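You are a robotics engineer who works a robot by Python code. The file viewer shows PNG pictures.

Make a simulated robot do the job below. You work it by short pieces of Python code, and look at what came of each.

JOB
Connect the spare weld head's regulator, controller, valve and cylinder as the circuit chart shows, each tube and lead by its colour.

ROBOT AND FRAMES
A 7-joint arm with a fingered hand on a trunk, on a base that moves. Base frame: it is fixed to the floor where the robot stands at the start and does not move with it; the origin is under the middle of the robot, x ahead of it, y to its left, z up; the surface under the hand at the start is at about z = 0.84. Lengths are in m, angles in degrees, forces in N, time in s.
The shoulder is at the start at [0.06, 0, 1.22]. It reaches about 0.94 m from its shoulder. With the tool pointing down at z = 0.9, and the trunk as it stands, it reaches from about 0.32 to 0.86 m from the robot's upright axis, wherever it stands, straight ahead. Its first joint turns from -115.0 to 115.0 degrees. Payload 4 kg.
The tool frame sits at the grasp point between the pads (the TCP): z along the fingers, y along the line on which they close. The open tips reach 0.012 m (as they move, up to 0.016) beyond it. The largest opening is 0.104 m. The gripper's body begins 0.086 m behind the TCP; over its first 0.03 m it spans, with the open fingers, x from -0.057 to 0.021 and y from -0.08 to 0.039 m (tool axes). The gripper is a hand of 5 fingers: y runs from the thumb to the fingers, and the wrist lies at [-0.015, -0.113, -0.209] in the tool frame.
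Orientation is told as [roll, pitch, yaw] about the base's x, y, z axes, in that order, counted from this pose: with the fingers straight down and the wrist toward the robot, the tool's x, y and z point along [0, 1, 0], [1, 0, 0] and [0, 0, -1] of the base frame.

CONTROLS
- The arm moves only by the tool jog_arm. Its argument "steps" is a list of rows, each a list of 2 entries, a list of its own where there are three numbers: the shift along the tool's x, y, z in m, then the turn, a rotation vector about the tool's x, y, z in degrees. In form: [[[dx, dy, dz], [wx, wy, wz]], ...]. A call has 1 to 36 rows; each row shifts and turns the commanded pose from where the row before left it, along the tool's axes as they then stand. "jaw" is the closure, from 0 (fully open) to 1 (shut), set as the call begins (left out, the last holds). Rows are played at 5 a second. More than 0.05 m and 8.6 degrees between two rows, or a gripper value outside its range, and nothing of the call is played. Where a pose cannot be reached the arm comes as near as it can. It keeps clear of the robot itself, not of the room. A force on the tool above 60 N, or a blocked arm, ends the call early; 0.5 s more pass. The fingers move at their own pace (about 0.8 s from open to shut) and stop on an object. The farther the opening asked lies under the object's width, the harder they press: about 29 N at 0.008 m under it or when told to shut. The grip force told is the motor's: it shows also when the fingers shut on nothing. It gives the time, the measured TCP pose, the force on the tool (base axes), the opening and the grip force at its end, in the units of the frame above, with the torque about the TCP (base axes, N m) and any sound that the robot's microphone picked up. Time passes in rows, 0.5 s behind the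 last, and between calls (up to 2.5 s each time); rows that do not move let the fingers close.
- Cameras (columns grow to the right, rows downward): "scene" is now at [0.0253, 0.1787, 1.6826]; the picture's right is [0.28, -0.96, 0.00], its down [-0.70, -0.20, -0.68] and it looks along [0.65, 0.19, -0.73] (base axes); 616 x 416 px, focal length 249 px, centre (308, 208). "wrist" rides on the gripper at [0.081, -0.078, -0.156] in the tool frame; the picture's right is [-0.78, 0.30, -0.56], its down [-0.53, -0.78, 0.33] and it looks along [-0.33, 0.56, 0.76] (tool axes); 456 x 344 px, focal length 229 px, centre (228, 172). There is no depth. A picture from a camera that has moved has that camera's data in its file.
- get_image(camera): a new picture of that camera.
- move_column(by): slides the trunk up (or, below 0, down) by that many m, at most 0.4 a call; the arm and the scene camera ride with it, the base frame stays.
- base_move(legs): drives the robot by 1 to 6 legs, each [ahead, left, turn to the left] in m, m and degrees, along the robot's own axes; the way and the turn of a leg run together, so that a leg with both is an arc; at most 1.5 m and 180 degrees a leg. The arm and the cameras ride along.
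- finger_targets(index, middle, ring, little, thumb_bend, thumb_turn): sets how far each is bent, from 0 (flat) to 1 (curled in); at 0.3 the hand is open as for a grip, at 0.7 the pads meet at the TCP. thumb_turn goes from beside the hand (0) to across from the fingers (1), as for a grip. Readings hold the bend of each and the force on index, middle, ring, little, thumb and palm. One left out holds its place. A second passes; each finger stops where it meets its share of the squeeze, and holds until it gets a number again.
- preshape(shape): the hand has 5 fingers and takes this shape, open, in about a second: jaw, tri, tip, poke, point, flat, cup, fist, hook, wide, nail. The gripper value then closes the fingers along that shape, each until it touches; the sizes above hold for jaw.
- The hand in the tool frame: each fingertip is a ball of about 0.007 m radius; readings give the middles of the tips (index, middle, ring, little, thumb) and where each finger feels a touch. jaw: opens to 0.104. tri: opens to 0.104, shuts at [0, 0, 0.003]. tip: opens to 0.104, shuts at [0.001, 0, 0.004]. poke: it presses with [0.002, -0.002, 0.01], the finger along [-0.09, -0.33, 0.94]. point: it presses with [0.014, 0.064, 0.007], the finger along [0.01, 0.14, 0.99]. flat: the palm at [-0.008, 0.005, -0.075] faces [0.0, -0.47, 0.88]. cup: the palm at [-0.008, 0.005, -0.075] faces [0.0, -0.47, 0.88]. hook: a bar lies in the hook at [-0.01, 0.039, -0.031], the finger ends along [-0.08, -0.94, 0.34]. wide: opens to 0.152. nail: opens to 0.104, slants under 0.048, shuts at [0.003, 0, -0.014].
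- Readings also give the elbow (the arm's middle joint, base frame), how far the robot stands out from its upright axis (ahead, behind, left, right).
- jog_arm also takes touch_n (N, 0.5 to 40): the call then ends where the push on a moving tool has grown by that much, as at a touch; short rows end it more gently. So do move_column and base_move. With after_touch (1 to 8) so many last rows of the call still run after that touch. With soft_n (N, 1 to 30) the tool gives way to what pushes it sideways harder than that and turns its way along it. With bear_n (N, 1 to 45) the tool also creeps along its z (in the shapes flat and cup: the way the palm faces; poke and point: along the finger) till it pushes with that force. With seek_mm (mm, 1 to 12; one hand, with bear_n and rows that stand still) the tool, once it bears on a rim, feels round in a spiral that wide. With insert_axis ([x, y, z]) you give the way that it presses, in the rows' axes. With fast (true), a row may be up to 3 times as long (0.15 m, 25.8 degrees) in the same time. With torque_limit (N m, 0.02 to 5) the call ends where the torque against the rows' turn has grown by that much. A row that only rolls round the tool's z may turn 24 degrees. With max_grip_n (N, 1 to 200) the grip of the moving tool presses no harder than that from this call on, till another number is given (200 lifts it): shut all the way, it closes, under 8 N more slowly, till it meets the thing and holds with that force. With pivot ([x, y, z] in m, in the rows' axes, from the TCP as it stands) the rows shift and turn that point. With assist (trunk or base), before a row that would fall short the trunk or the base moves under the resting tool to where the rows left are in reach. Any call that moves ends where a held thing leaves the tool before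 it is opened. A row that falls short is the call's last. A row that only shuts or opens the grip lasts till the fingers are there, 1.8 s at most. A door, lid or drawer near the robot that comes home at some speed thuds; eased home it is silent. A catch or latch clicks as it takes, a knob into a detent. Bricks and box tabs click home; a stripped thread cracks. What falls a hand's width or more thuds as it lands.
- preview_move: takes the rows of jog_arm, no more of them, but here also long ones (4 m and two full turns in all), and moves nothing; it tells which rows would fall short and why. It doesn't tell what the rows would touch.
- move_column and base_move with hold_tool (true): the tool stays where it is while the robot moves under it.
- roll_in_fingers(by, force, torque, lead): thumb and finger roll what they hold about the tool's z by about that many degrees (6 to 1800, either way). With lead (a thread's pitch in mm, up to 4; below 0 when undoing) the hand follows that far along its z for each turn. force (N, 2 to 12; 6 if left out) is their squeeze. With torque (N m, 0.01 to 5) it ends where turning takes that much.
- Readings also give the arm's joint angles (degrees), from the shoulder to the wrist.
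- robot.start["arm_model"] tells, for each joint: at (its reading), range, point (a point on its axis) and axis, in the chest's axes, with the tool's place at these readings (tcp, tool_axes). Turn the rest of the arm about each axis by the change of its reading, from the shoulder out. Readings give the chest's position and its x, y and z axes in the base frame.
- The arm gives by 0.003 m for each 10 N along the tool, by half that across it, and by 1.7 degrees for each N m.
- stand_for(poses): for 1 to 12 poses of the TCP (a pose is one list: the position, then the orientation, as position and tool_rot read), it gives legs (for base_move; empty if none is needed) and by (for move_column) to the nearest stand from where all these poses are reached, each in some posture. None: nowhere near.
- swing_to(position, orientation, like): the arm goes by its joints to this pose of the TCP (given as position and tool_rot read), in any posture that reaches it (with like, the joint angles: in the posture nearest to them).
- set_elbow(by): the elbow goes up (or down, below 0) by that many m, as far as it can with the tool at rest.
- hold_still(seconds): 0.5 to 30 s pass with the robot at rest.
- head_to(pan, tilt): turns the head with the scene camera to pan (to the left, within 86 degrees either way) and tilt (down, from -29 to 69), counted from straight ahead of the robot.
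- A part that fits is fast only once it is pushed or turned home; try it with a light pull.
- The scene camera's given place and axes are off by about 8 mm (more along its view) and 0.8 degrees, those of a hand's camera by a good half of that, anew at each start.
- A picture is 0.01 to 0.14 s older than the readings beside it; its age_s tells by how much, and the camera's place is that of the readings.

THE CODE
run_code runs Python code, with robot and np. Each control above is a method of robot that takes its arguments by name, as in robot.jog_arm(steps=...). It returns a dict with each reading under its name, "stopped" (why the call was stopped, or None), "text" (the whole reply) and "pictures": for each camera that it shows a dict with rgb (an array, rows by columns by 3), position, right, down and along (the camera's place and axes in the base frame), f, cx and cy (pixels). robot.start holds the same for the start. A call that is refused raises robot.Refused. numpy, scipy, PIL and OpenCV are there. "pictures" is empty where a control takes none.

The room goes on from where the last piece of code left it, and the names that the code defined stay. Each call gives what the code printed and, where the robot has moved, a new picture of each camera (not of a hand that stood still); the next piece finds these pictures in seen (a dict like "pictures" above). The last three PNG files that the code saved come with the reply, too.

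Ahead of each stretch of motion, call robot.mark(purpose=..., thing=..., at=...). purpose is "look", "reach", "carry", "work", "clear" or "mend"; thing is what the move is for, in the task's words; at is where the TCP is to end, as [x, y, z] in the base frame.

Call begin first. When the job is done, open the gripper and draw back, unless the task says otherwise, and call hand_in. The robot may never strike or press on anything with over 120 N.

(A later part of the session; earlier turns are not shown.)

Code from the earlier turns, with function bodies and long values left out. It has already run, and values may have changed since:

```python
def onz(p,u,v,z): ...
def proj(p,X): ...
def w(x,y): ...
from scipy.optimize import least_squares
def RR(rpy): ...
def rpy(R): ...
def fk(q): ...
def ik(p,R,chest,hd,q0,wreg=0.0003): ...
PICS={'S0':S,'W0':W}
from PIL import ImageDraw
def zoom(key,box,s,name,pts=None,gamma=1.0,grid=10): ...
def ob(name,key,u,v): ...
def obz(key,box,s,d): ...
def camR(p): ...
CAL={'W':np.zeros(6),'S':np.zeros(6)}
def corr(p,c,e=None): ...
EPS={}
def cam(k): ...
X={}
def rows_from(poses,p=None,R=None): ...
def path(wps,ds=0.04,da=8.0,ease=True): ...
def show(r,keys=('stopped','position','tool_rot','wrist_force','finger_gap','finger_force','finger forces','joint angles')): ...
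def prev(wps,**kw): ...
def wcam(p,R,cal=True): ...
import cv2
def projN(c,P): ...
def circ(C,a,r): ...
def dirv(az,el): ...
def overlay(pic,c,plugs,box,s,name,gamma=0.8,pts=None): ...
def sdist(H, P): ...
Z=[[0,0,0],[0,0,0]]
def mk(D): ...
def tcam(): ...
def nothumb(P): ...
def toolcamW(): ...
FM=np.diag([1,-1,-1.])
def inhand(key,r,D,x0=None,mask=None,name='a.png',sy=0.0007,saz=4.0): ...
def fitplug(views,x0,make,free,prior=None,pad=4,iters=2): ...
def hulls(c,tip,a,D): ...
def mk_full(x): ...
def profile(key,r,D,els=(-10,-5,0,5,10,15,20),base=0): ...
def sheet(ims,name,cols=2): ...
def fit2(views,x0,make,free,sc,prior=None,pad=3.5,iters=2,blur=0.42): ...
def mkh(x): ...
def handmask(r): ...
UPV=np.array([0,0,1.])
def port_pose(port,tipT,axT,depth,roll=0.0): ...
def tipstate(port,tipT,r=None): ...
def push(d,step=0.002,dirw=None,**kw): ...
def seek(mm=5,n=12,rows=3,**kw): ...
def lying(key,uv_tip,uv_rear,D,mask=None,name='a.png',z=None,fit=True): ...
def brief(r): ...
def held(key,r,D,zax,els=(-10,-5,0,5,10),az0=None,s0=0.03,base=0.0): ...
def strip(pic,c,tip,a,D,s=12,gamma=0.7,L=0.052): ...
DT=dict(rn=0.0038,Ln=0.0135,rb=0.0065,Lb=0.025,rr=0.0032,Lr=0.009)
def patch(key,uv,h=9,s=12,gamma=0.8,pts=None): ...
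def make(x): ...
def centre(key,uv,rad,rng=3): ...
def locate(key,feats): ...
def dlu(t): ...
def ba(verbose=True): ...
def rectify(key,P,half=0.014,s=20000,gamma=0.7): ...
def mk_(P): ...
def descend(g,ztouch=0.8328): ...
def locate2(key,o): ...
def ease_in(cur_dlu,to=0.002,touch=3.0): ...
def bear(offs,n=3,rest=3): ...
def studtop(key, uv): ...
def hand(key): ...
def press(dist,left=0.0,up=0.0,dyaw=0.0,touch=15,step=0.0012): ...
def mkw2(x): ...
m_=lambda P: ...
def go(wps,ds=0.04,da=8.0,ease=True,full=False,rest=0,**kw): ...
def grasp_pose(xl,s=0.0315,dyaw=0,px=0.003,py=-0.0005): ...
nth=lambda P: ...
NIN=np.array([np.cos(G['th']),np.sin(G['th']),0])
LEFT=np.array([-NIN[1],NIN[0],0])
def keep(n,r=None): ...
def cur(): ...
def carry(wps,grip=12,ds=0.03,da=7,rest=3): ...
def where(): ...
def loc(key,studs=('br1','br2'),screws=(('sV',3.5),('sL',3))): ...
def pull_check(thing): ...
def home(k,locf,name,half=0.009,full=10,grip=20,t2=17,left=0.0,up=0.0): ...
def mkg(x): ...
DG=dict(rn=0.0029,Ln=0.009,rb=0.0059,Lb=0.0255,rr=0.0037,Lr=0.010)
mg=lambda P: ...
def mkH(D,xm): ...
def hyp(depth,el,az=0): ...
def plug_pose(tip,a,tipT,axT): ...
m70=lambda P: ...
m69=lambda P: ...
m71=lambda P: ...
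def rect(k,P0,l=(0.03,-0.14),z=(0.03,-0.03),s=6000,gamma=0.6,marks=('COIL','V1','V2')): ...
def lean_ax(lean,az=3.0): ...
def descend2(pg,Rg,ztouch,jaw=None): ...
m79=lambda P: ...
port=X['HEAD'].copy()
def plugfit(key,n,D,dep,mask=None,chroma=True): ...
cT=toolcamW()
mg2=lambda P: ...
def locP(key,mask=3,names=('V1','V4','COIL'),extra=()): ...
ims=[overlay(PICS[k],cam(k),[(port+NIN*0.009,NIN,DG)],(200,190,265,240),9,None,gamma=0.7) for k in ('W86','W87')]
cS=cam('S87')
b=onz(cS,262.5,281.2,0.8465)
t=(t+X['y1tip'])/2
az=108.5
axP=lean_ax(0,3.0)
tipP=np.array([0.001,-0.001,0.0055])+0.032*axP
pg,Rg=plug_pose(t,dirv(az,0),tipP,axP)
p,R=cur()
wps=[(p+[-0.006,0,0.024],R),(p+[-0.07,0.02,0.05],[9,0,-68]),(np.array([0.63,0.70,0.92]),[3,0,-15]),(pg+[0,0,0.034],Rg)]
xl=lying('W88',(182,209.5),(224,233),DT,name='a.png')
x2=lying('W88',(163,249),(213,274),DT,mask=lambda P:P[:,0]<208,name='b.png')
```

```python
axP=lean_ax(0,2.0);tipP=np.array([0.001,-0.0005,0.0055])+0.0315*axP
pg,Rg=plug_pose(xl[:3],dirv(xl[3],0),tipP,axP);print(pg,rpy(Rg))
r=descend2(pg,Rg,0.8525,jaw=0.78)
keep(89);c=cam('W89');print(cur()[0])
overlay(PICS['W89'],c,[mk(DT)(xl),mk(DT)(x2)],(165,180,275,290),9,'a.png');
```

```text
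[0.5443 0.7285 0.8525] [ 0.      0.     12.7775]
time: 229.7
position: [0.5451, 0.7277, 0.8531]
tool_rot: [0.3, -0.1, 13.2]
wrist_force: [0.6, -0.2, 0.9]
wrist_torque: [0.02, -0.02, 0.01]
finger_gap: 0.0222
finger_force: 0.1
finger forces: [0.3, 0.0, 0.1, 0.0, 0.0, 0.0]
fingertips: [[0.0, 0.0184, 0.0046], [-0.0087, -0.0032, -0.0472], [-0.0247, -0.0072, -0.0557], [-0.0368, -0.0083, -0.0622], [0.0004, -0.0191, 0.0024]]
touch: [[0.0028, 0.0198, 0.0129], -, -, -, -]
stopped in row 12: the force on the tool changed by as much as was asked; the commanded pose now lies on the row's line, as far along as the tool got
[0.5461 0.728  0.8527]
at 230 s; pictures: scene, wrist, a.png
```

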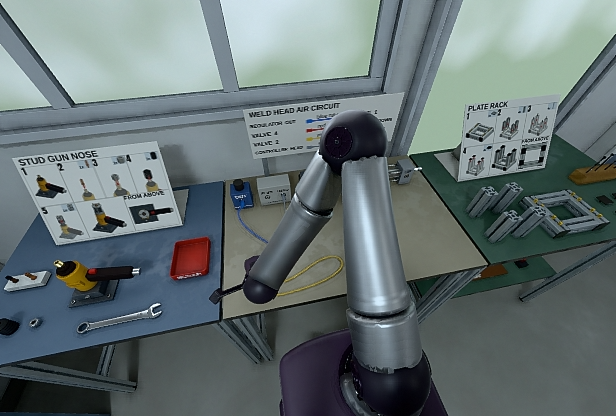

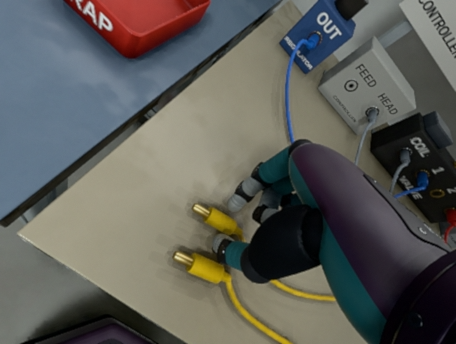

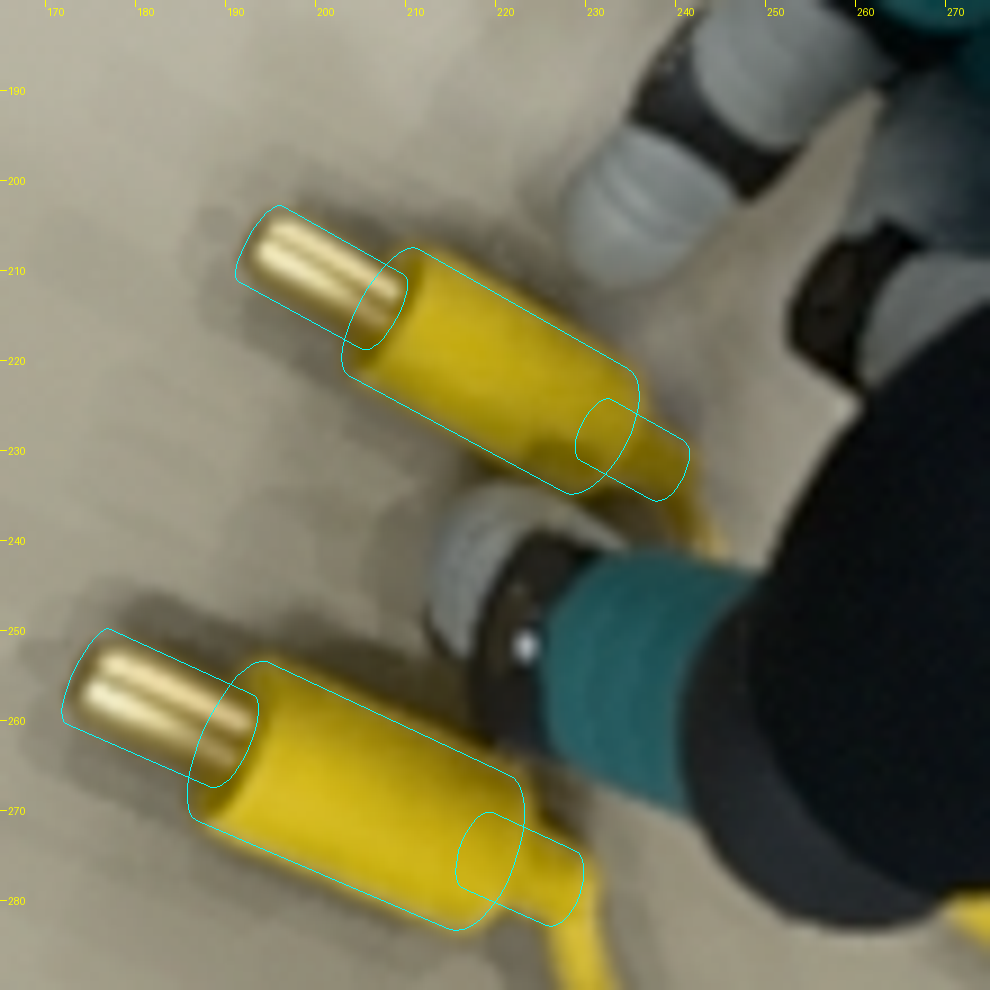

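```python
r=brief(robot.jog_arm(steps=[Z]*2,jaw=1.0,max_grip_n=7,bear_n=3))
keep(90)
port=X['UP'].copy();port[2]=0.885;D_=DT
tipT=np.array([0.0325,-0.002,0.0053]);axT=lean_ax(0,2.0)
p_,R_=port_pose(port,tipT,axT,-0.03);print(p_,rpy(R_))
wps=[(np.array([0.575,0.66,0.895]),[0,0,5]),(np.array([0.62,0.45,0.905]),[0,0,-20]),(np.array([0.68,0.22,0.90]),[0,0,-58]),(p_+[-0.05,0.003,0.004],[0,0,rpy(R_)[2]+5]),(p_,R_)]
prev(wps+[port_pose(port,tipT,axT,0.02)],ds=0.03,da=7)
overlay(PICS['W90'],toolcamW(),[(FM@tipT,FM@axT,DT)],(180,185,260,250),12,'a.png');
```

```text
time: 231.5
position: [0.5447, 0.7275, 0.8529]
tool_rot: [0.3, -0.1, 13.2]
wrist_force: [-0.3, 0.0, 1.3]
mean force: [0.25, -0.18, 2.14]
wrist_torque: [0.02, -0.02, 0.01]
finger_gap: 0.009
finger_force: 7.1
finger forces: [7.0, 0.1, 0.1, 0.1, 6.2, 0.0]
fingertips: [[0.0013, 0.0109, 0.0041], [-0.0079, -0.0026, -0.0562], [-0.0248, -0.0061, -0.0629], [-0.0361, -0.0065, -0.0693], [0.0, -0.0142, 0.0035]]
touch: [[0.0001, 0.0062, 0.0052], -, -, -, [0.0007, -0.009, 0.0039]]
[0.8395 0.1164 0.8903] [  0.       0.     -88.1557]
28 every row is in reach
fingertips at the last pose, as now bent (base frame): [[0.886, 0.107, 0.888], [0.877, 0.12, 0.948], [0.86, 0.123, 0.955], [0.849, 0.123, 0.961], [0.885, 0.131, 0.889]]
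at 232 s; pictures: scene, wrist, a.png
```

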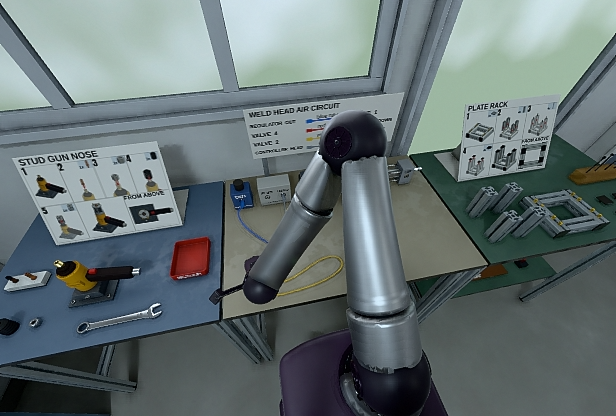

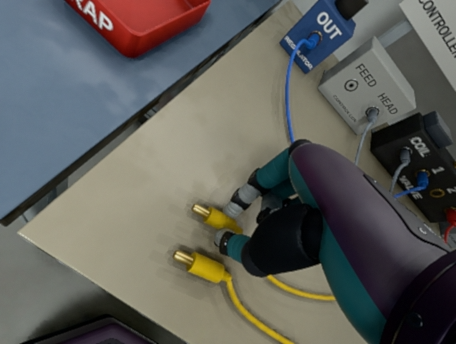

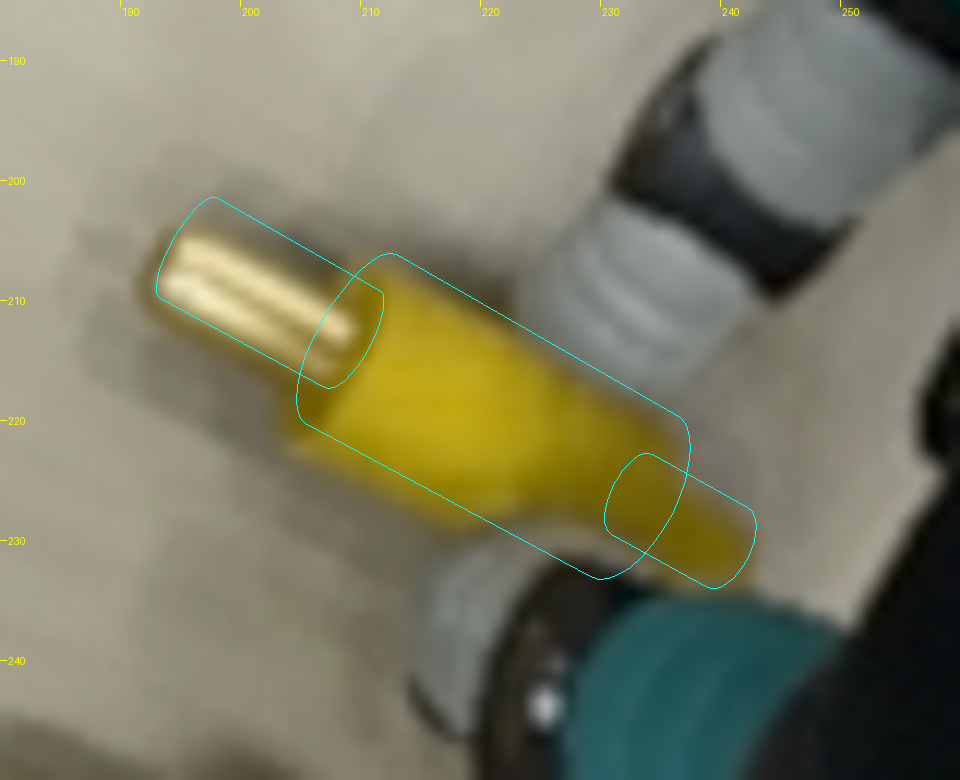

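```python
robot.mark(purpose="carry",thing="yellow tube's plug to CYLINDER UP",at=[float(a) for a in port_pose(port,tipT,axT,0.012)[0]])
r=carry(wps,grip=12,ds=0.033,da=7,rest=3)
keep(91)
```

```text
time: 238.0
position: [0.8346, 0.1131, 0.8931]
tool_rot: [-0.1, -0.3, -88.6]
wrist_force: [-0.7, -0.2, -0.7]
mean force: [-0.14, 0.07, -0.14]
wrist_torque: [0.01, -0.02, 0.0]
finger_gap: 0.0068
finger_force: 11.7
finger forces: [10.4, 0.0, 0.1, 0.1, 10.5, 0.0]
fingertips: [[0.0016, 0.0089, 0.0044], [-0.0088, -0.0021, -0.0583], [-0.0245, -0.0054, -0.0648], [-0.0373, -0.0062, -0.0702], [0.0006, -0.0128, 0.0029]]
touch: [[0.0008, 0.0057, 0.0045], -, -, -, [0.0007, -0.0074, 0.0051]]
at 238 s; pictures: scene, wrist
```

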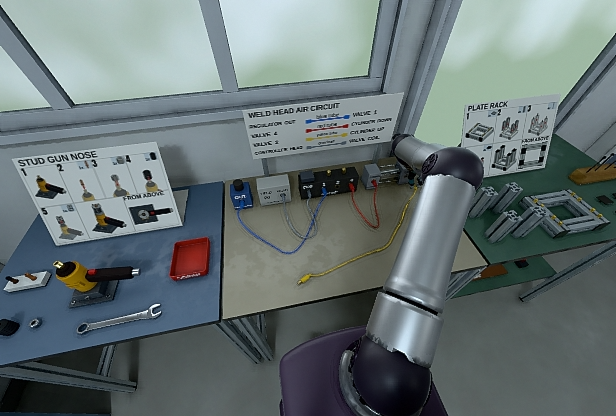

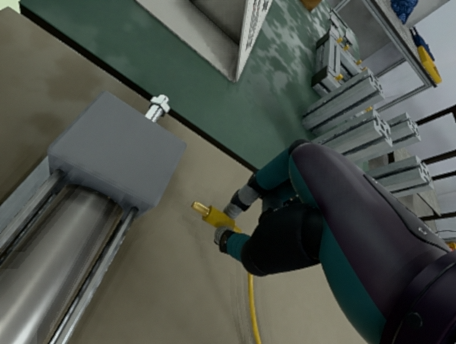

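```python
L=[]
for k in PICS:
    if k[0]!='W':continue
    try:c=cam(k)
    except Exception as e: continue
    v=X['UP']-c['position'];dist=np.linalg.norm(v);cs=v@NIN/dist
    if v@c['along']<=0:continue
    u=proj(c,X['UP'])
    if 5<u[0]<451 and 5<u[1]<339: L.append((k,round(float(dist),3),round(float(cs),2),u.round().tolist(),k in EPS))
for l in L:print(l)
c=cam('W91');print(dlu(c['position']))
zoom('W91',(20,70,260,260),5,'a.png',gamma=0.8,pts=[proj(c,X[n]) for n in ('UP','c2BL','sR')]);
```

```text
('W0', 0.621, 0.7, [229.0, 118.0], True)
('W1', 0.808, 0.29, [347.0, 280.0], True)
('W2', 0.761, 0.31, [385.0, 282.0], True)
('W3', 0.561, 0.17, [281.0, 70.0], True)
('W8', 0.286, 0.2, [152.0, 32.0], True)
('W9', 0.273, -0.19, [235.0, 92.0], True)
('W10', 0.275, -0.22, [241.0, 98.0], True)
('W11', 0.278, -0.26, [246.0, 104.0], True)
('W12', 0.282, 0.01, [188.0, 66.0], False)
('W13', 0.252, -0.24, [229.0, 79.0], True)
('W14', 0.234, -0.26, [253.0, 53.0], True)
('W15', 0.262, -0.1, [234.0, 73.0], True)
('W16', 0.249, -0.27, [229.0, 72.0], True)
('W17', 0.249, -0.28, [229.0, 74.0], False)
('W18', 0.258, -0.23, [244.0, 81.0], True)
('W19', 0.261, -0.24, [248.0, 84.0], True)
('W20', 0.261, -0.24, [248.0, 84.0], True)
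('W21', 0.261, -0.24, [248.0, 84.0], False)
('W22', 0.265, -0.22, [260.0, 98.0], True)
('W23', 0.271, -0.24, [267.0, 102.0], True)
('W24', 0.272, -0.26, [270.0, 105.0], True)
('W25', 0.273, -0.25, [269.0, 105.0], True)
('W26', 0.272, -0.24, [269.0, 104.0], True)
('W27', 0.319, -0.04, [230.0, 98.0], False)
('W28', 0.449, 0.14, [273.0, 74.0], True)
('W29', 0.45, -0.01, [347.0, 77.0], False)
('W30', 0.442, -0.01, [358.0, 69.0], False)
('W31', 0.443, -0.01, [358.0, 69.0], False)
('W32', 0.339, -0.09, [250.0, 29.0], True)
('W33', 0.34, -0.09, [251.0, 29.0], True)
('W34', 0.337, -0.15, [251.0, 33.0], True)
('W35', 0.339, -0.19, [260.0, 41.0], True)
('W36', 0.338, -0.19, [261.0, 41.0], True)
('W37', 0.341, -0.21, [270.0, 49.0], True)
('W38', 0.344, -0.23, [274.0, 53.0], False)
('W39', 0.346, -0.22, [273.0, 53.0], False)
('W40', 0.57, 0.26, [346.0, 144.0], True)
('W44', 0.454, -0.06, [265.0, 13.0], True)
('W45', 0.455, -0.11, [274.0, 20.0], True)
('W46', 0.455, -0.13, [278.0, 25.0], True)
('W47', 0.456, -0.15, [280.0, 29.0], True)
('W48', 0.458, -0.17, [283.0, 31.0], True)
('W49', 0.457, -0.15, [283.0, 30.0], True)
('W50', 0.645, 0.32, [364.0, 169.0], False)
('W60', 0.386, 0.86, [357.0, 186.0], False)
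('W61', 0.372, 0.87, [366.0, 187.0], False)
('W62', 0.366, 0.88, [379.0, 186.0], False)
('W63', 0.367, 0.88, [379.0, 185.0], False)
('W64', 0.89, 0.17, [297.0, 200.0], False)
('W67', 0.507, -0.13, [275.0, 6.0], True)
('W68', 0.506, -0.14, [276.0, 7.0], True)
('W68b', 0.506, -0.14, [276.0, 7.0], True)
('W69', 0.506, -0.14, [276.0, 7.0], True)
('W70', 0.509, -0.01, [287.0, 8.0], True)
('W71', 0.506, -0.01, [287.0, 9.0], True)
('W91', 0.183, -0.13, [153.0, 191.0], False)
[ 24.   68.1 167.8]
at 238 s; pictures: a.png
```

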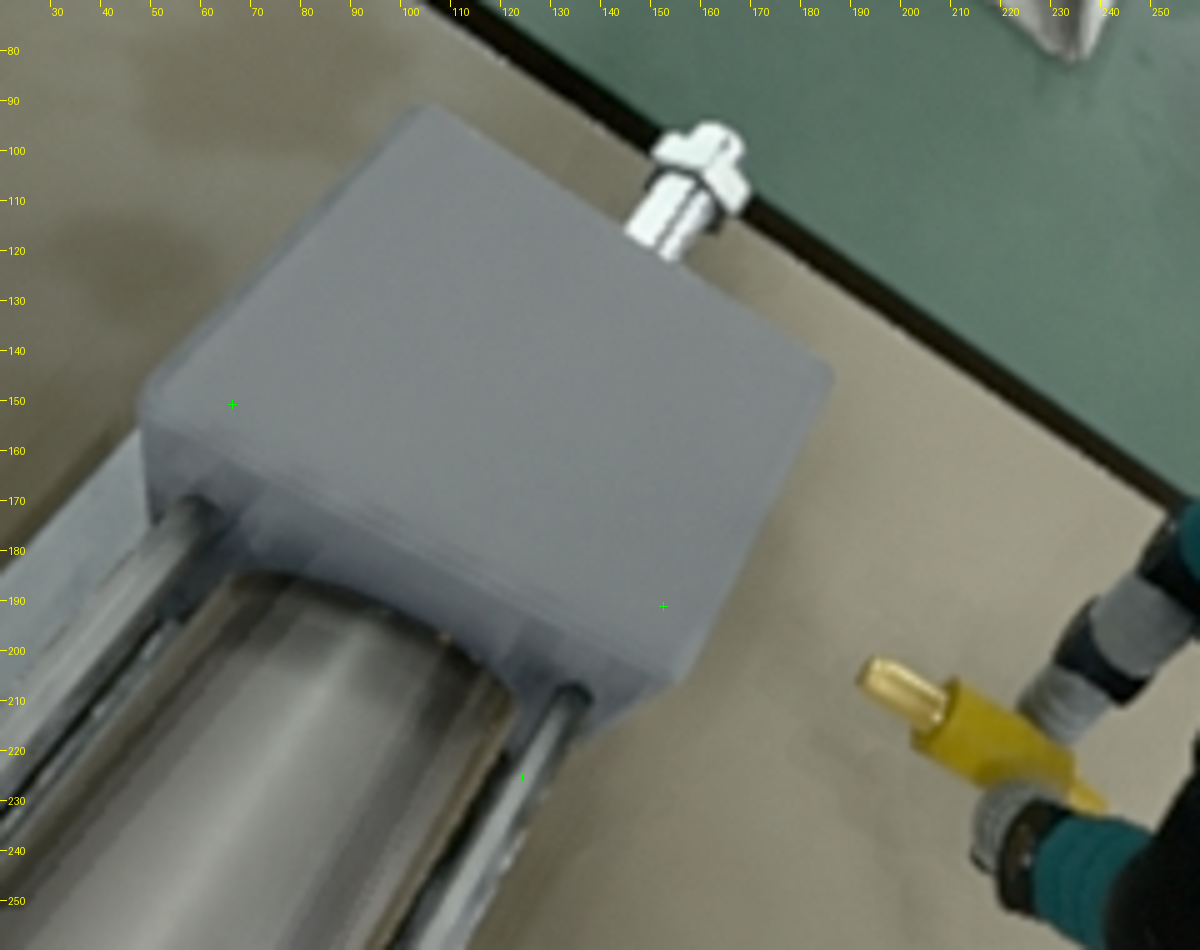

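```python
sheet([rect(k,X['UP'],l=(0.175,-0.04),z=(0.045,-0.02),s=3300,marks=('UP','DOWN')) for k in ('W0','W8','W28','W40','W60','W62','S1','S91')],'a.png',cols=2)
ims=[overlay(PICS[k],cam(k),[],(0,0,456,344),1.5,None) for k in ('W8','W9','W22','W25')];sheet(ims,'b.png')
```

```text
at 238 s; pictures: a.png, b.png
```

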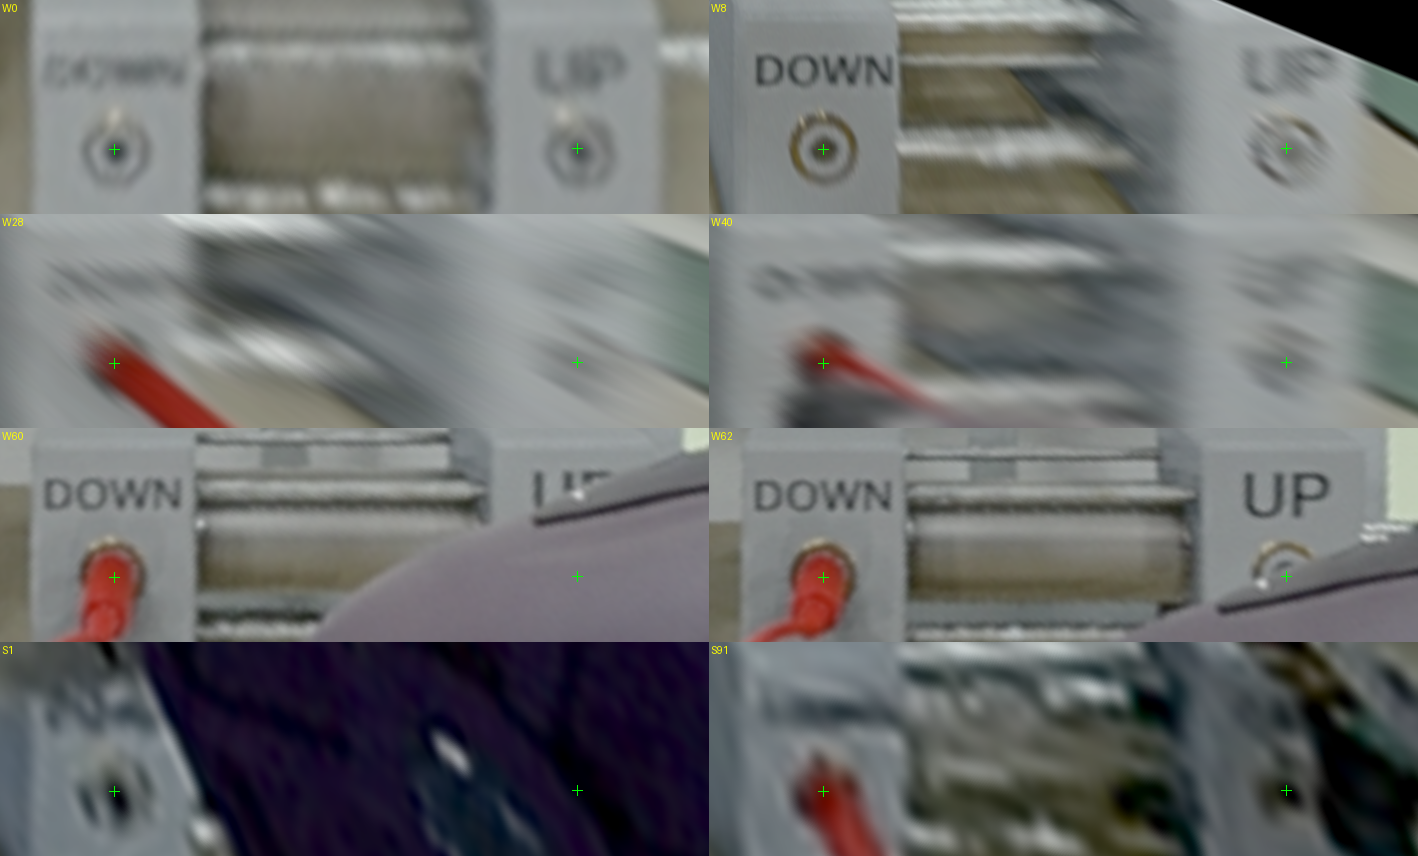

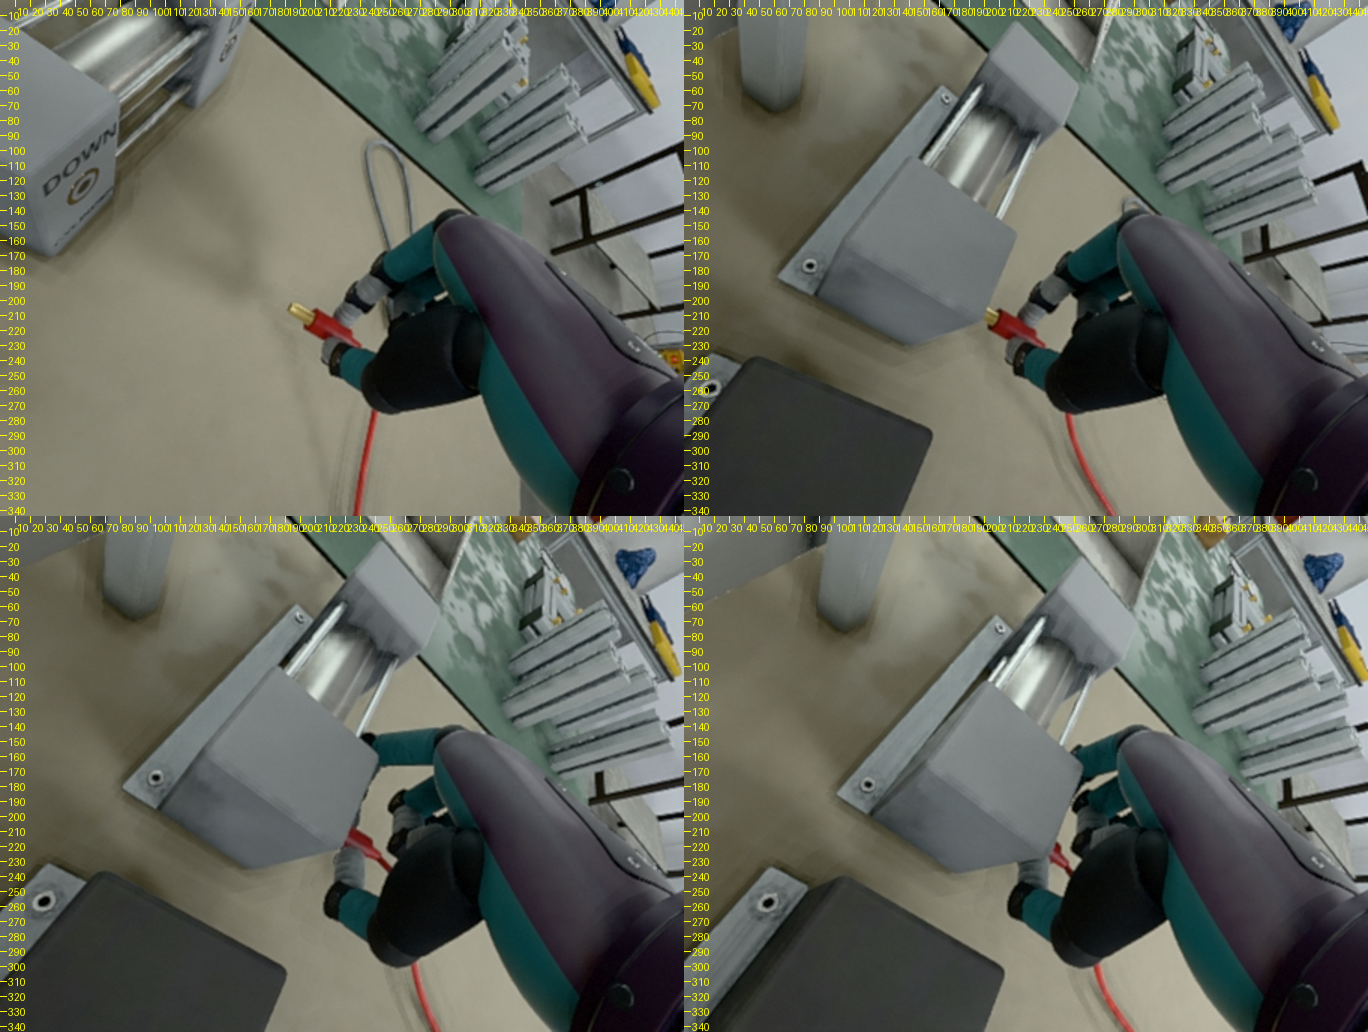

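```python
RHO=0.0025
def bedges(P0,b):
    wl,wr,dp,zt,df=b  # half widths left/right, depth, top (rel. port), front offset
    def Q(d,l,z): return P0+NIN*d+LEFT*l+UPV*z
    d0,d1,l0,l1,z1=df+RHO,dp-RHO,wl-RHO,-wr+RHO,zt-RHO
    return {'front':(Q(d0,l0,z1),Q(d0,l1,z1)),'right':(Q(d0,l1,z1),Q(d1,l1,z1)),'back':(Q(d1,l1,z1),Q(d1,l0,z1)),'vfl':(Q(d0,l0,z1),Q(d0,l0,-0.04))},Q(dp/2,0,0)
def eline(c,E,ctr,ts):
    P=E[0][None]+(E[1]-E[0])[None]*np.array(ts)[:,None];U=projN(c,P);A,B=projN(c,np.array(E));e=(B-A)/np.linalg.norm(B-A);n=np.array([-e[1],e[0]])
    if (projN(c,ctr[None])[0]-A)@n>0:n=-n
    z=(P-c['position'])@c['along'];dist=np.linalg.norm(P-c['position'],axis=1)
    # exact outward shift: move the core line by RHO along the normal of the plane camera-edge
    m=np.cross(E[1]-E[0],E[0]-c['position']);m/=np.linalg.norm(m)
    U2=projN(c,P+m*RHO)
    if (U2[0]-U[0])@n<0:U2=projN(c,P-m*RHO)
    return U2,n,e
def emeas(key,U,n,e,rng=4):
    im=PICS[key]['rgb'].astype(np.float32);out=[]
    s=np.arange(-rng-2,rng+2.01,0.25)
    for u in U:
        G_=u[None,None]+s[:,None,None]*n+np.arange(-1.5,1.6,0.75)[None,:,None]*e-0.5
        v=cv2.remap(im,G_[...,0].astype(np.float32),G_[...,1].astype(np.float32),cv2.INTER_LINEAR).mean(1)
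        a,b=v[:5].mean(0),v[-5:].mean(0);w_=(b-a);L=w_@w_
        t=np.clip((v-a)@w_/L,0,1);pos=s[-1]+0.125-t.sum()*0.25
        out.append((u+pos*n,np.sqrt(L)))
    return out
def bobs(key,P0,b,spec):
    c=cam(key);E,ctr=bedges(P0,b);o=[]
    for nme,ts in spec.items():
        U,n,e=eline(c,E[nme],ctr,ts)
        for t,(q,L) in zip(ts,emeas(key,U,n,e)):
            if L>15:o.append((nme,t,q))
    return o
def bres(c,P0,b,o):
    E,ctr=bedges(P0,b);r_=[]
    for nme,t,q in o:
        U,n,e=eline(c,E[nme],ctr,[t]);r_.append((q-U[0])@n)
    return np.array(r_)
def bdraw(key,P0,b,o,box,s=4):
    c=cam(key);E,ctr=bedges(P0,b);im=zoom(key,box,s,None,gamma=0.8,pts=[q for _,_,q in o],grid=50);d=ImageDraw.Draw(im)
    for nme in E:
        U,n,e=eline(c,E[nme],ctr,[0,1]);d.line([tuple(x) for x in (U-box[:2])*s],fill=(255,0,255))
    return im
PD=np.r_[X['DOWN'][:2],0.885]
b0=np.array([0.025,0.025,0.055,0.039,0.0])
ims=[bdraw('W9',PD,b0,[],(70,85,240,245)),bdraw('W22',PD,b0,[],(95,85,265,245)),bdraw('W91',port,b0,[],(35,80,205,240)),bdraw('W9',port,b0,[],(150,0,320,160))];sheet(ims,'a.png')
```

```text
at 238 s; pictures: a.png
```

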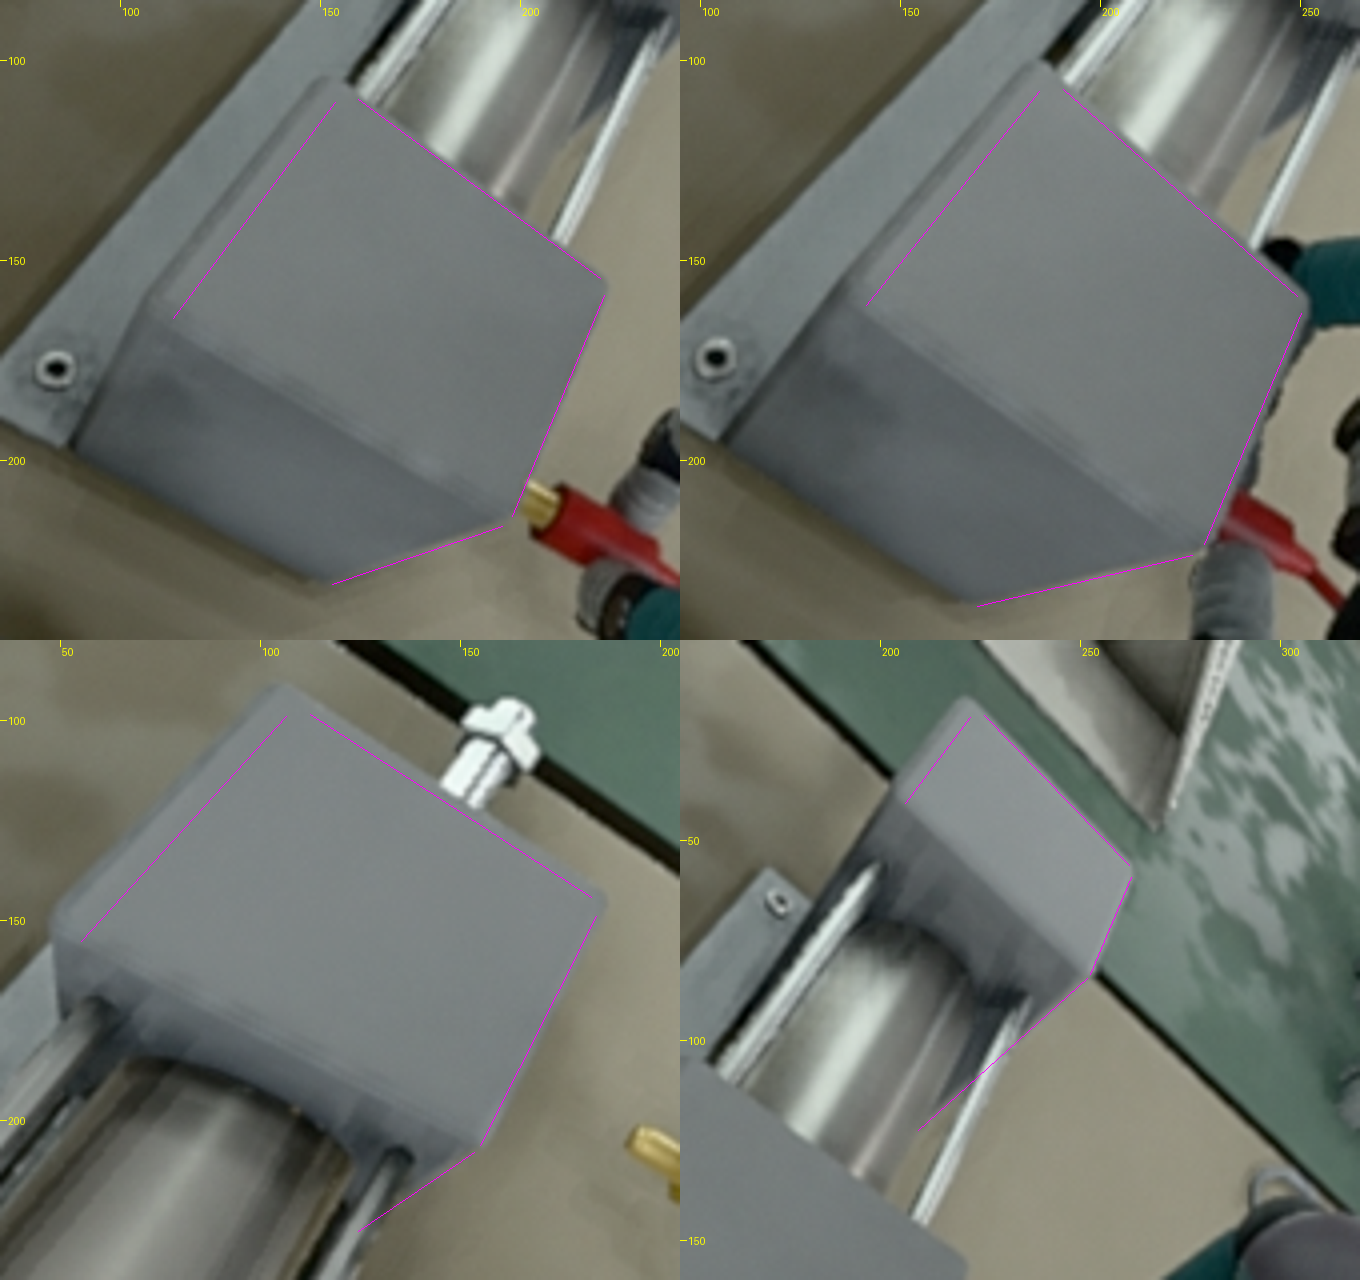

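```python
b0=np.array([0.025,0.025,0.060,0.0395,0.0])
ts=lambda a,b,n:list(np.linspace(a,b,n))
data=[]
for k in ('W9','W13','W15','W16','W18'):
    data.append((k,PD,bobs(k,PD,b0,{'front':ts(.35,.95,5),'right':ts(0.0,.06,2)+ts(0.2,.25,2)+ts(.45,.65,3),'back':ts(.1,.9,5),'vfl':ts(.3,.9,5)})))
    data.append((k,port,bobs(k,port,b0,{'front':ts(.2,.8,3),'right':ts(.15,.85,5),'back':ts(.15,.7,3)})))
def fb(y):
    b=b0+y[:5];return np.concatenate([bres(cam(k),P0 if P0 is PD else P0+LEFT*y[5]+NIN*y[6],b,o) for k,P0,o in data]+[np.array([(y[0]-y[1])/0.0003,y[5]/0.0005,y[6]/0.0003])])
s_=least_squares(fb,np.zeros(7),x_scale=1e-3,loss='soft_l1',f_scale=0.4);BB=b0+s_.x[:5];print(BB,s_.x[5:],np.median(np.abs(s_.fun)))
PU=port+LEFT*s_.x[5]+NIN*s_.x[6]
def locB(key,spec=None):
    EPS[key]=np.array([0.0004,0.0004,-0.0007,0,0,0])
    spec=spec or {'front':ts(.1,.9,7),'right':ts(.05,.3,4)+ts(.6,.95,5),'back':ts(.1,.9,5),'vfl':ts(.05,.3,3)}
    for it in range(2):
        o=bobs(key,PU,BB,spec)
        f=lambda e:np.concatenate([bres(corr(PICS[key],CAL['W'],e),PU,BB,o)/0.7,e[:3]/0.0008,e[3:]/np.radians(.15)])
        s=least_squares(f,EPS[key],x_scale=1e-3,loss='soft_l1');EPS[key]=s.x
    p,R=hand(key);print(key,'shift',(s.x[:3]*1000).round(1),np.degrees(s.x[3:]).round(2),'TCP',p,rpy(R).round(1),(s.fun[:-6]*0.7).round(1));return o
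o=locB('W91');ims=[bdraw('W91',PU,BB,o,(35,80,205,240))]
out=held('W91',r,DT,-0.0053,els=(-4,0,4));t,a=out[0]
ims.append(overlay(PICS['W91'],cT,[(t,a,DT)],(180,185,260,255),8.5,None));sheet(ims,'a.png')
tipT,axT=FM@t,FM@a;d=where()
```

```text
code145:23: RuntimeWarning: invalid value encountered in divide
  t=np.clip((v-a)@w_/L,0,1);pos=s[-1]+0.125-t.sum()*0.25
[ 0.025   0.0251  0.0594  0.0402 -0.0002] [-0.0001 -0.0003] 0.4283897859349145
W91 shift [0.2 2.1 0.7] [ 0.05 -0.    0.03] TCP [0.8352 0.1135 0.8948] [ -0.1  -0.4 -88.3] [ 0.2 -0.1 -0.3 -0.4  0.  -0.   0.2  0.1  0.2  0.  -0.3 -0.1  0.1  0.   0.   0.  -0.1 -0.2 -0.7 -0.2  0.2  0.4 -0.7 -0.8]
mid [ 0.0011  0.002  -0.0037] az of pinch 2.6 touch [[0.0008, 0.0057, 0.0045], None, None, None, [0.0007, -0.0074, 0.0051]]
[ 0.0329  0.0026 -0.0053 -3.3339 -4.    ] [ 0.0338  0.0007 -0.0076] 137
[ 0.0333  0.0026 -0.0053 -1.5205  0.    ] [ 0.0343  0.0017 -0.0053] 136
[ 0.0337  0.0025 -0.0053  0.3755  4.    ] [ 0.0348  0.0028 -0.0029] 143
tip [-32.6  -3.1   4.4] (reading [-33.2  -3.6   2.7] ) force [-0.1  0.1 -0.1]
at 238 s; pictures: a.png
```

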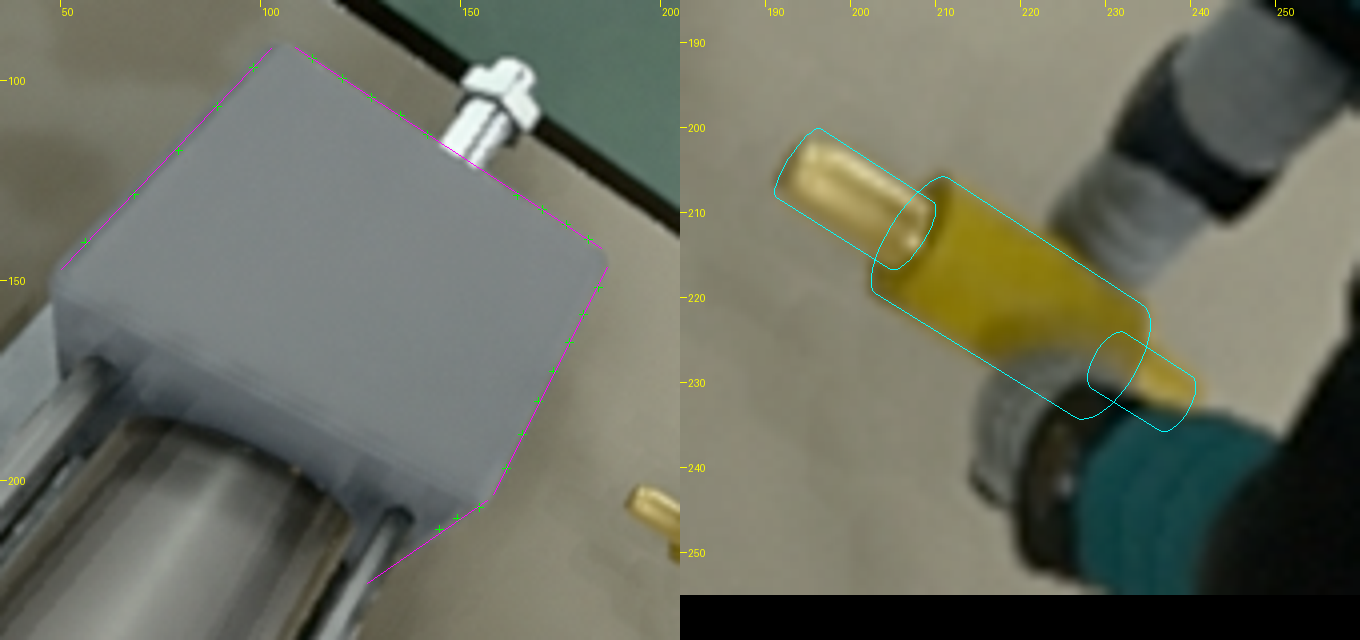

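```python
port=PU.copy()
tipT=FM@np.array([0.0344,0.0018,-0.005]);axT=FM@dirv(-1.3,0.5)
p_,R_=port_pose(port,tipT,axT,-0.008);print(p_,rpy(R_))
r=go([(p_,R_)],ds=0.012,da=4,rest=1,full=True)
keep(92);o=locB('W92',{'front':ts(.35,.9,6),'right':ts(.05,.3,4)+ts(.6,.95,5),'back':ts(.1,.9,5),'vfl':ts(.05,.3,3)});d=where()
ims=[bdraw('W92',PU,BB,o,(65,80,245,250),3.5),overlay(PICS['W92'],cT,[(FM@tipT,FM@axT,DT)],(180,185,260,255),8.5,None)];sheet(ims,'a.png')
```

```text
[0.8595 0.116  0.8903] [ -0.5001  -0.     -84.8557]
time: 239.5
position: [0.8598, 0.1158, 0.8884]
tool_rot: [-0.3, 0.2, -85.4]
wrist_force: [-0.3, -0.2, 0.2]
wrist_torque: [0.01, 0.02, 0.02]
finger_gap: 0.0068
finger_force: 12.2
finger forces: [10.6, 0.0, 0.0, 0.0, 10.6, 0.0]
fingertips: [[0.0016, 0.0089, 0.0044], [-0.0088, -0.0021, -0.0583], [-0.0245, -0.0054, -0.0648], [-0.0373, -0.0062, -0.0702], [-0.0006, -0.0137, 0.0036]]
touch: [[0.0008, 0.0051, 0.0052], -, -, -, [-0.0006, -0.0085, 0.0037]]
W92 shift [0.6 1.  0.7] [ 0.03 -0.03  0.06] TCP [0.86   0.1166 0.8905] [ -0.3   0.1 -85.2] [-0.4 -0.2  0.   0.2  0.3  0.3 -0.   0.  -0.2 -0.  -0.5  1.1 -0.1 -0.2  0.  -0.2 -0.6 -0.3 -0.6  1.6 -1.   0.1 -0.4]
tip [-7.4  0.4  0.3] (reading [-7.7 -0.5 -1.8] ) force [-0.3 -0.2  0.2]
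at 239 s; pictures: scene, wrist, a.png
```

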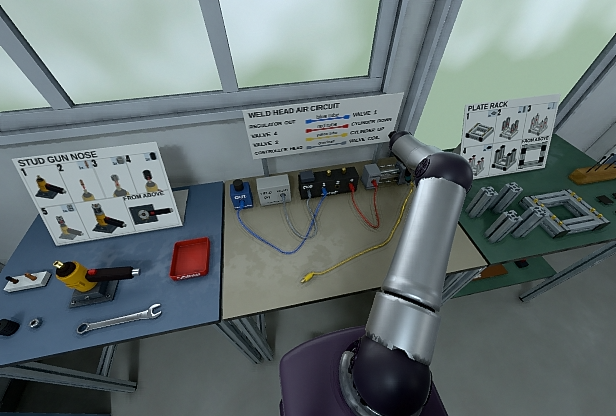

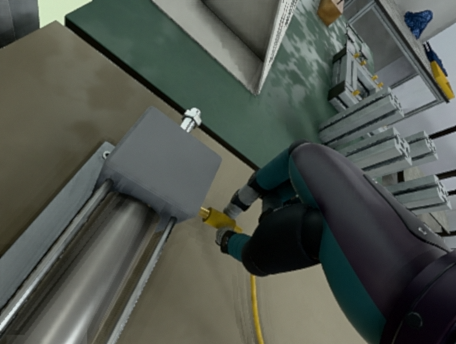

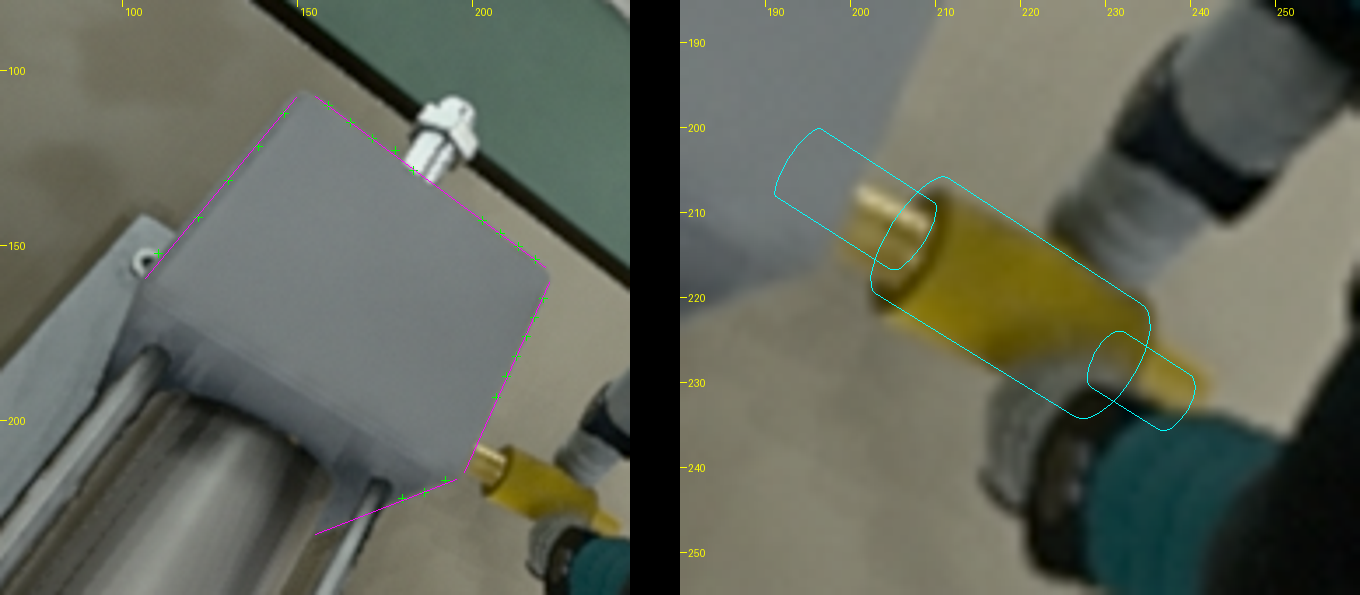

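```python
tp=proj(cT,FM@np.array(r['fingertips'][4]))
mu=lambda P:(np.hypot(P[:,0]-tp[0],P[:,1]-tp[1])>12)&~((P[:,0]>tp[0]+12)&(P[:,1]>tp[1]+3))&(P[:,0]+0.45*(P[:,1]-208)>203)
for el in (-4,0,4):
    x,cst=fitplug([(PICS['W92'],cT,mu)],[0.033,0.0026,-0.0053,3+el*0.45,el],mkH(DT,0.0005),[0,1,3]);t,a,_=mkH(DT,0.0005)(x);print(x,t,round(cst))
    if el==0:h=(t,a,DT)
ims=[zoom('W91',(190,190,255,250),9,None),overlay(PICS['W92'],cT,[h],(190,190,255,250),9,None)];sheet(ims,'a.png')
```

```text
[ 0.0325  0.0026 -0.0053  1.0981 -4.    ] [ 0.033   0.0032 -0.0076] 219
[ 0.033   0.0026 -0.0053  2.9267  0.    ] [ 0.0334  0.0043 -0.0053] 217
[ 0.0334  0.0025 -0.0053  4.7191  4.    ] [ 0.0337  0.0053 -0.003 ] 217
at 239 s; pictures: a.png
```

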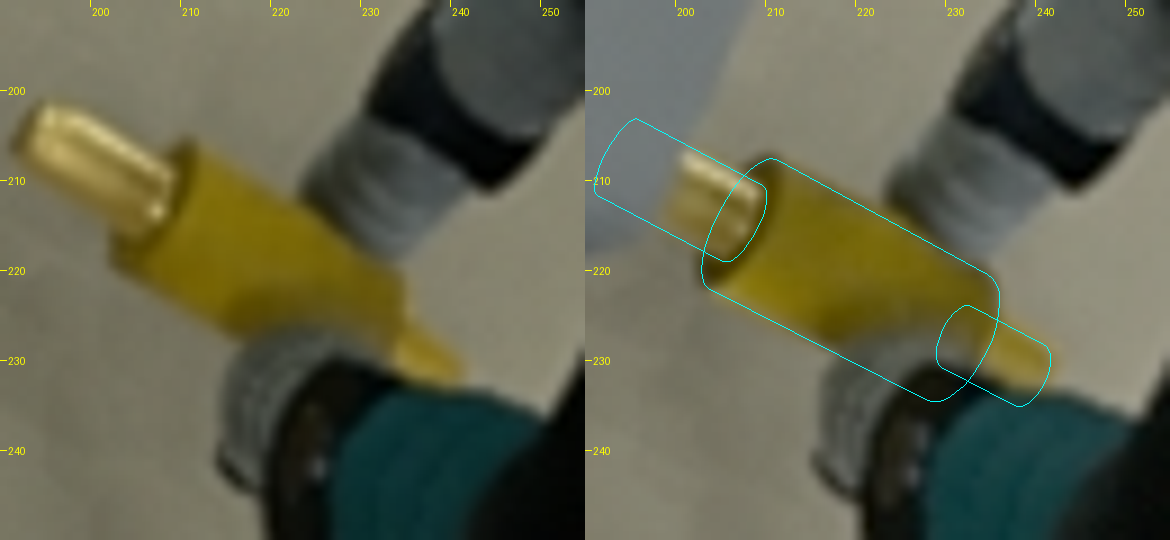

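```python
x,cst=fitplug([(PICS['W90'],cT,lambda P:(np.hypot(P[:,0]-tp[0],P[:,1]-tp[1]-2)>12)&~((P[:,0]>tp[0]+12)&(P[:,1]>tp[1]+5)))],[0.033,0.0026,-0.0053,1,0],mkH(DT,0.0005),[0,1,3]);print(x,cst)
def shift(k0,k1,box):
    a,b=[cv2.resize(cv2.cvtColor(PICS[k]['rgb'],cv2.COLOR_RGB2GRAY),None,fx=8,fy=8,interpolation=cv2.INTER_CUBIC).astype(np.float32) for k in (k0,k1)]
    T=a[box[1]*8:box[3]*8,box[0]*8:box[2]*8];S_=b[box[1]*8-32:box[3]*8+32,box[0]*8-32:box[2]*8+32]
    m=cv2.matchTemplate(S_,T,cv2.TM_CCOEFF_NORMED);i=np.unravel_index(m.argmax(),m.shape);return (np.array(i[::-1])-32)/8,round(float(m.max()),2)
P0=np.array([0,0.012,0.01]);J=np.c_[[(proj(cT,P0+e*0.001)-proj(cT,P0)) for e in np.eye(3)[:2]]].T
for k0,k1 in (('W90','W91'),('W91','W92')):
    for nme,box in (('thumb',(217,231,236,250)),('index',(231,194,252,213))):
        s,q=shift(k0,k1,box);print(k0,k1,nme,s,q,np.linalg.solve(J,s).round(2))
ims=[zoom(k,(190,190,255,255),6.5,None) for k in ('W90','W91','W92')];sheet(ims,'a.png',cols=3)
```

```text
[ 0.0334  0.0024 -0.0053  2.315   0.    ] 198.21909274490793
W90 W91 thumb [-0.125 -1.625] 0.84 [ 0.54 -1.1 ]
W90 W91 index [-0.375  1.125] 0.77 [0.02 0.96]
W91 W92 thumb [1.25 0.5 ] 0.97 [-1.21 -0.17]
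W91 W92 index [0. 0.] 1.0 [-0.  0.]
at 239 s; pictures: a.png
```

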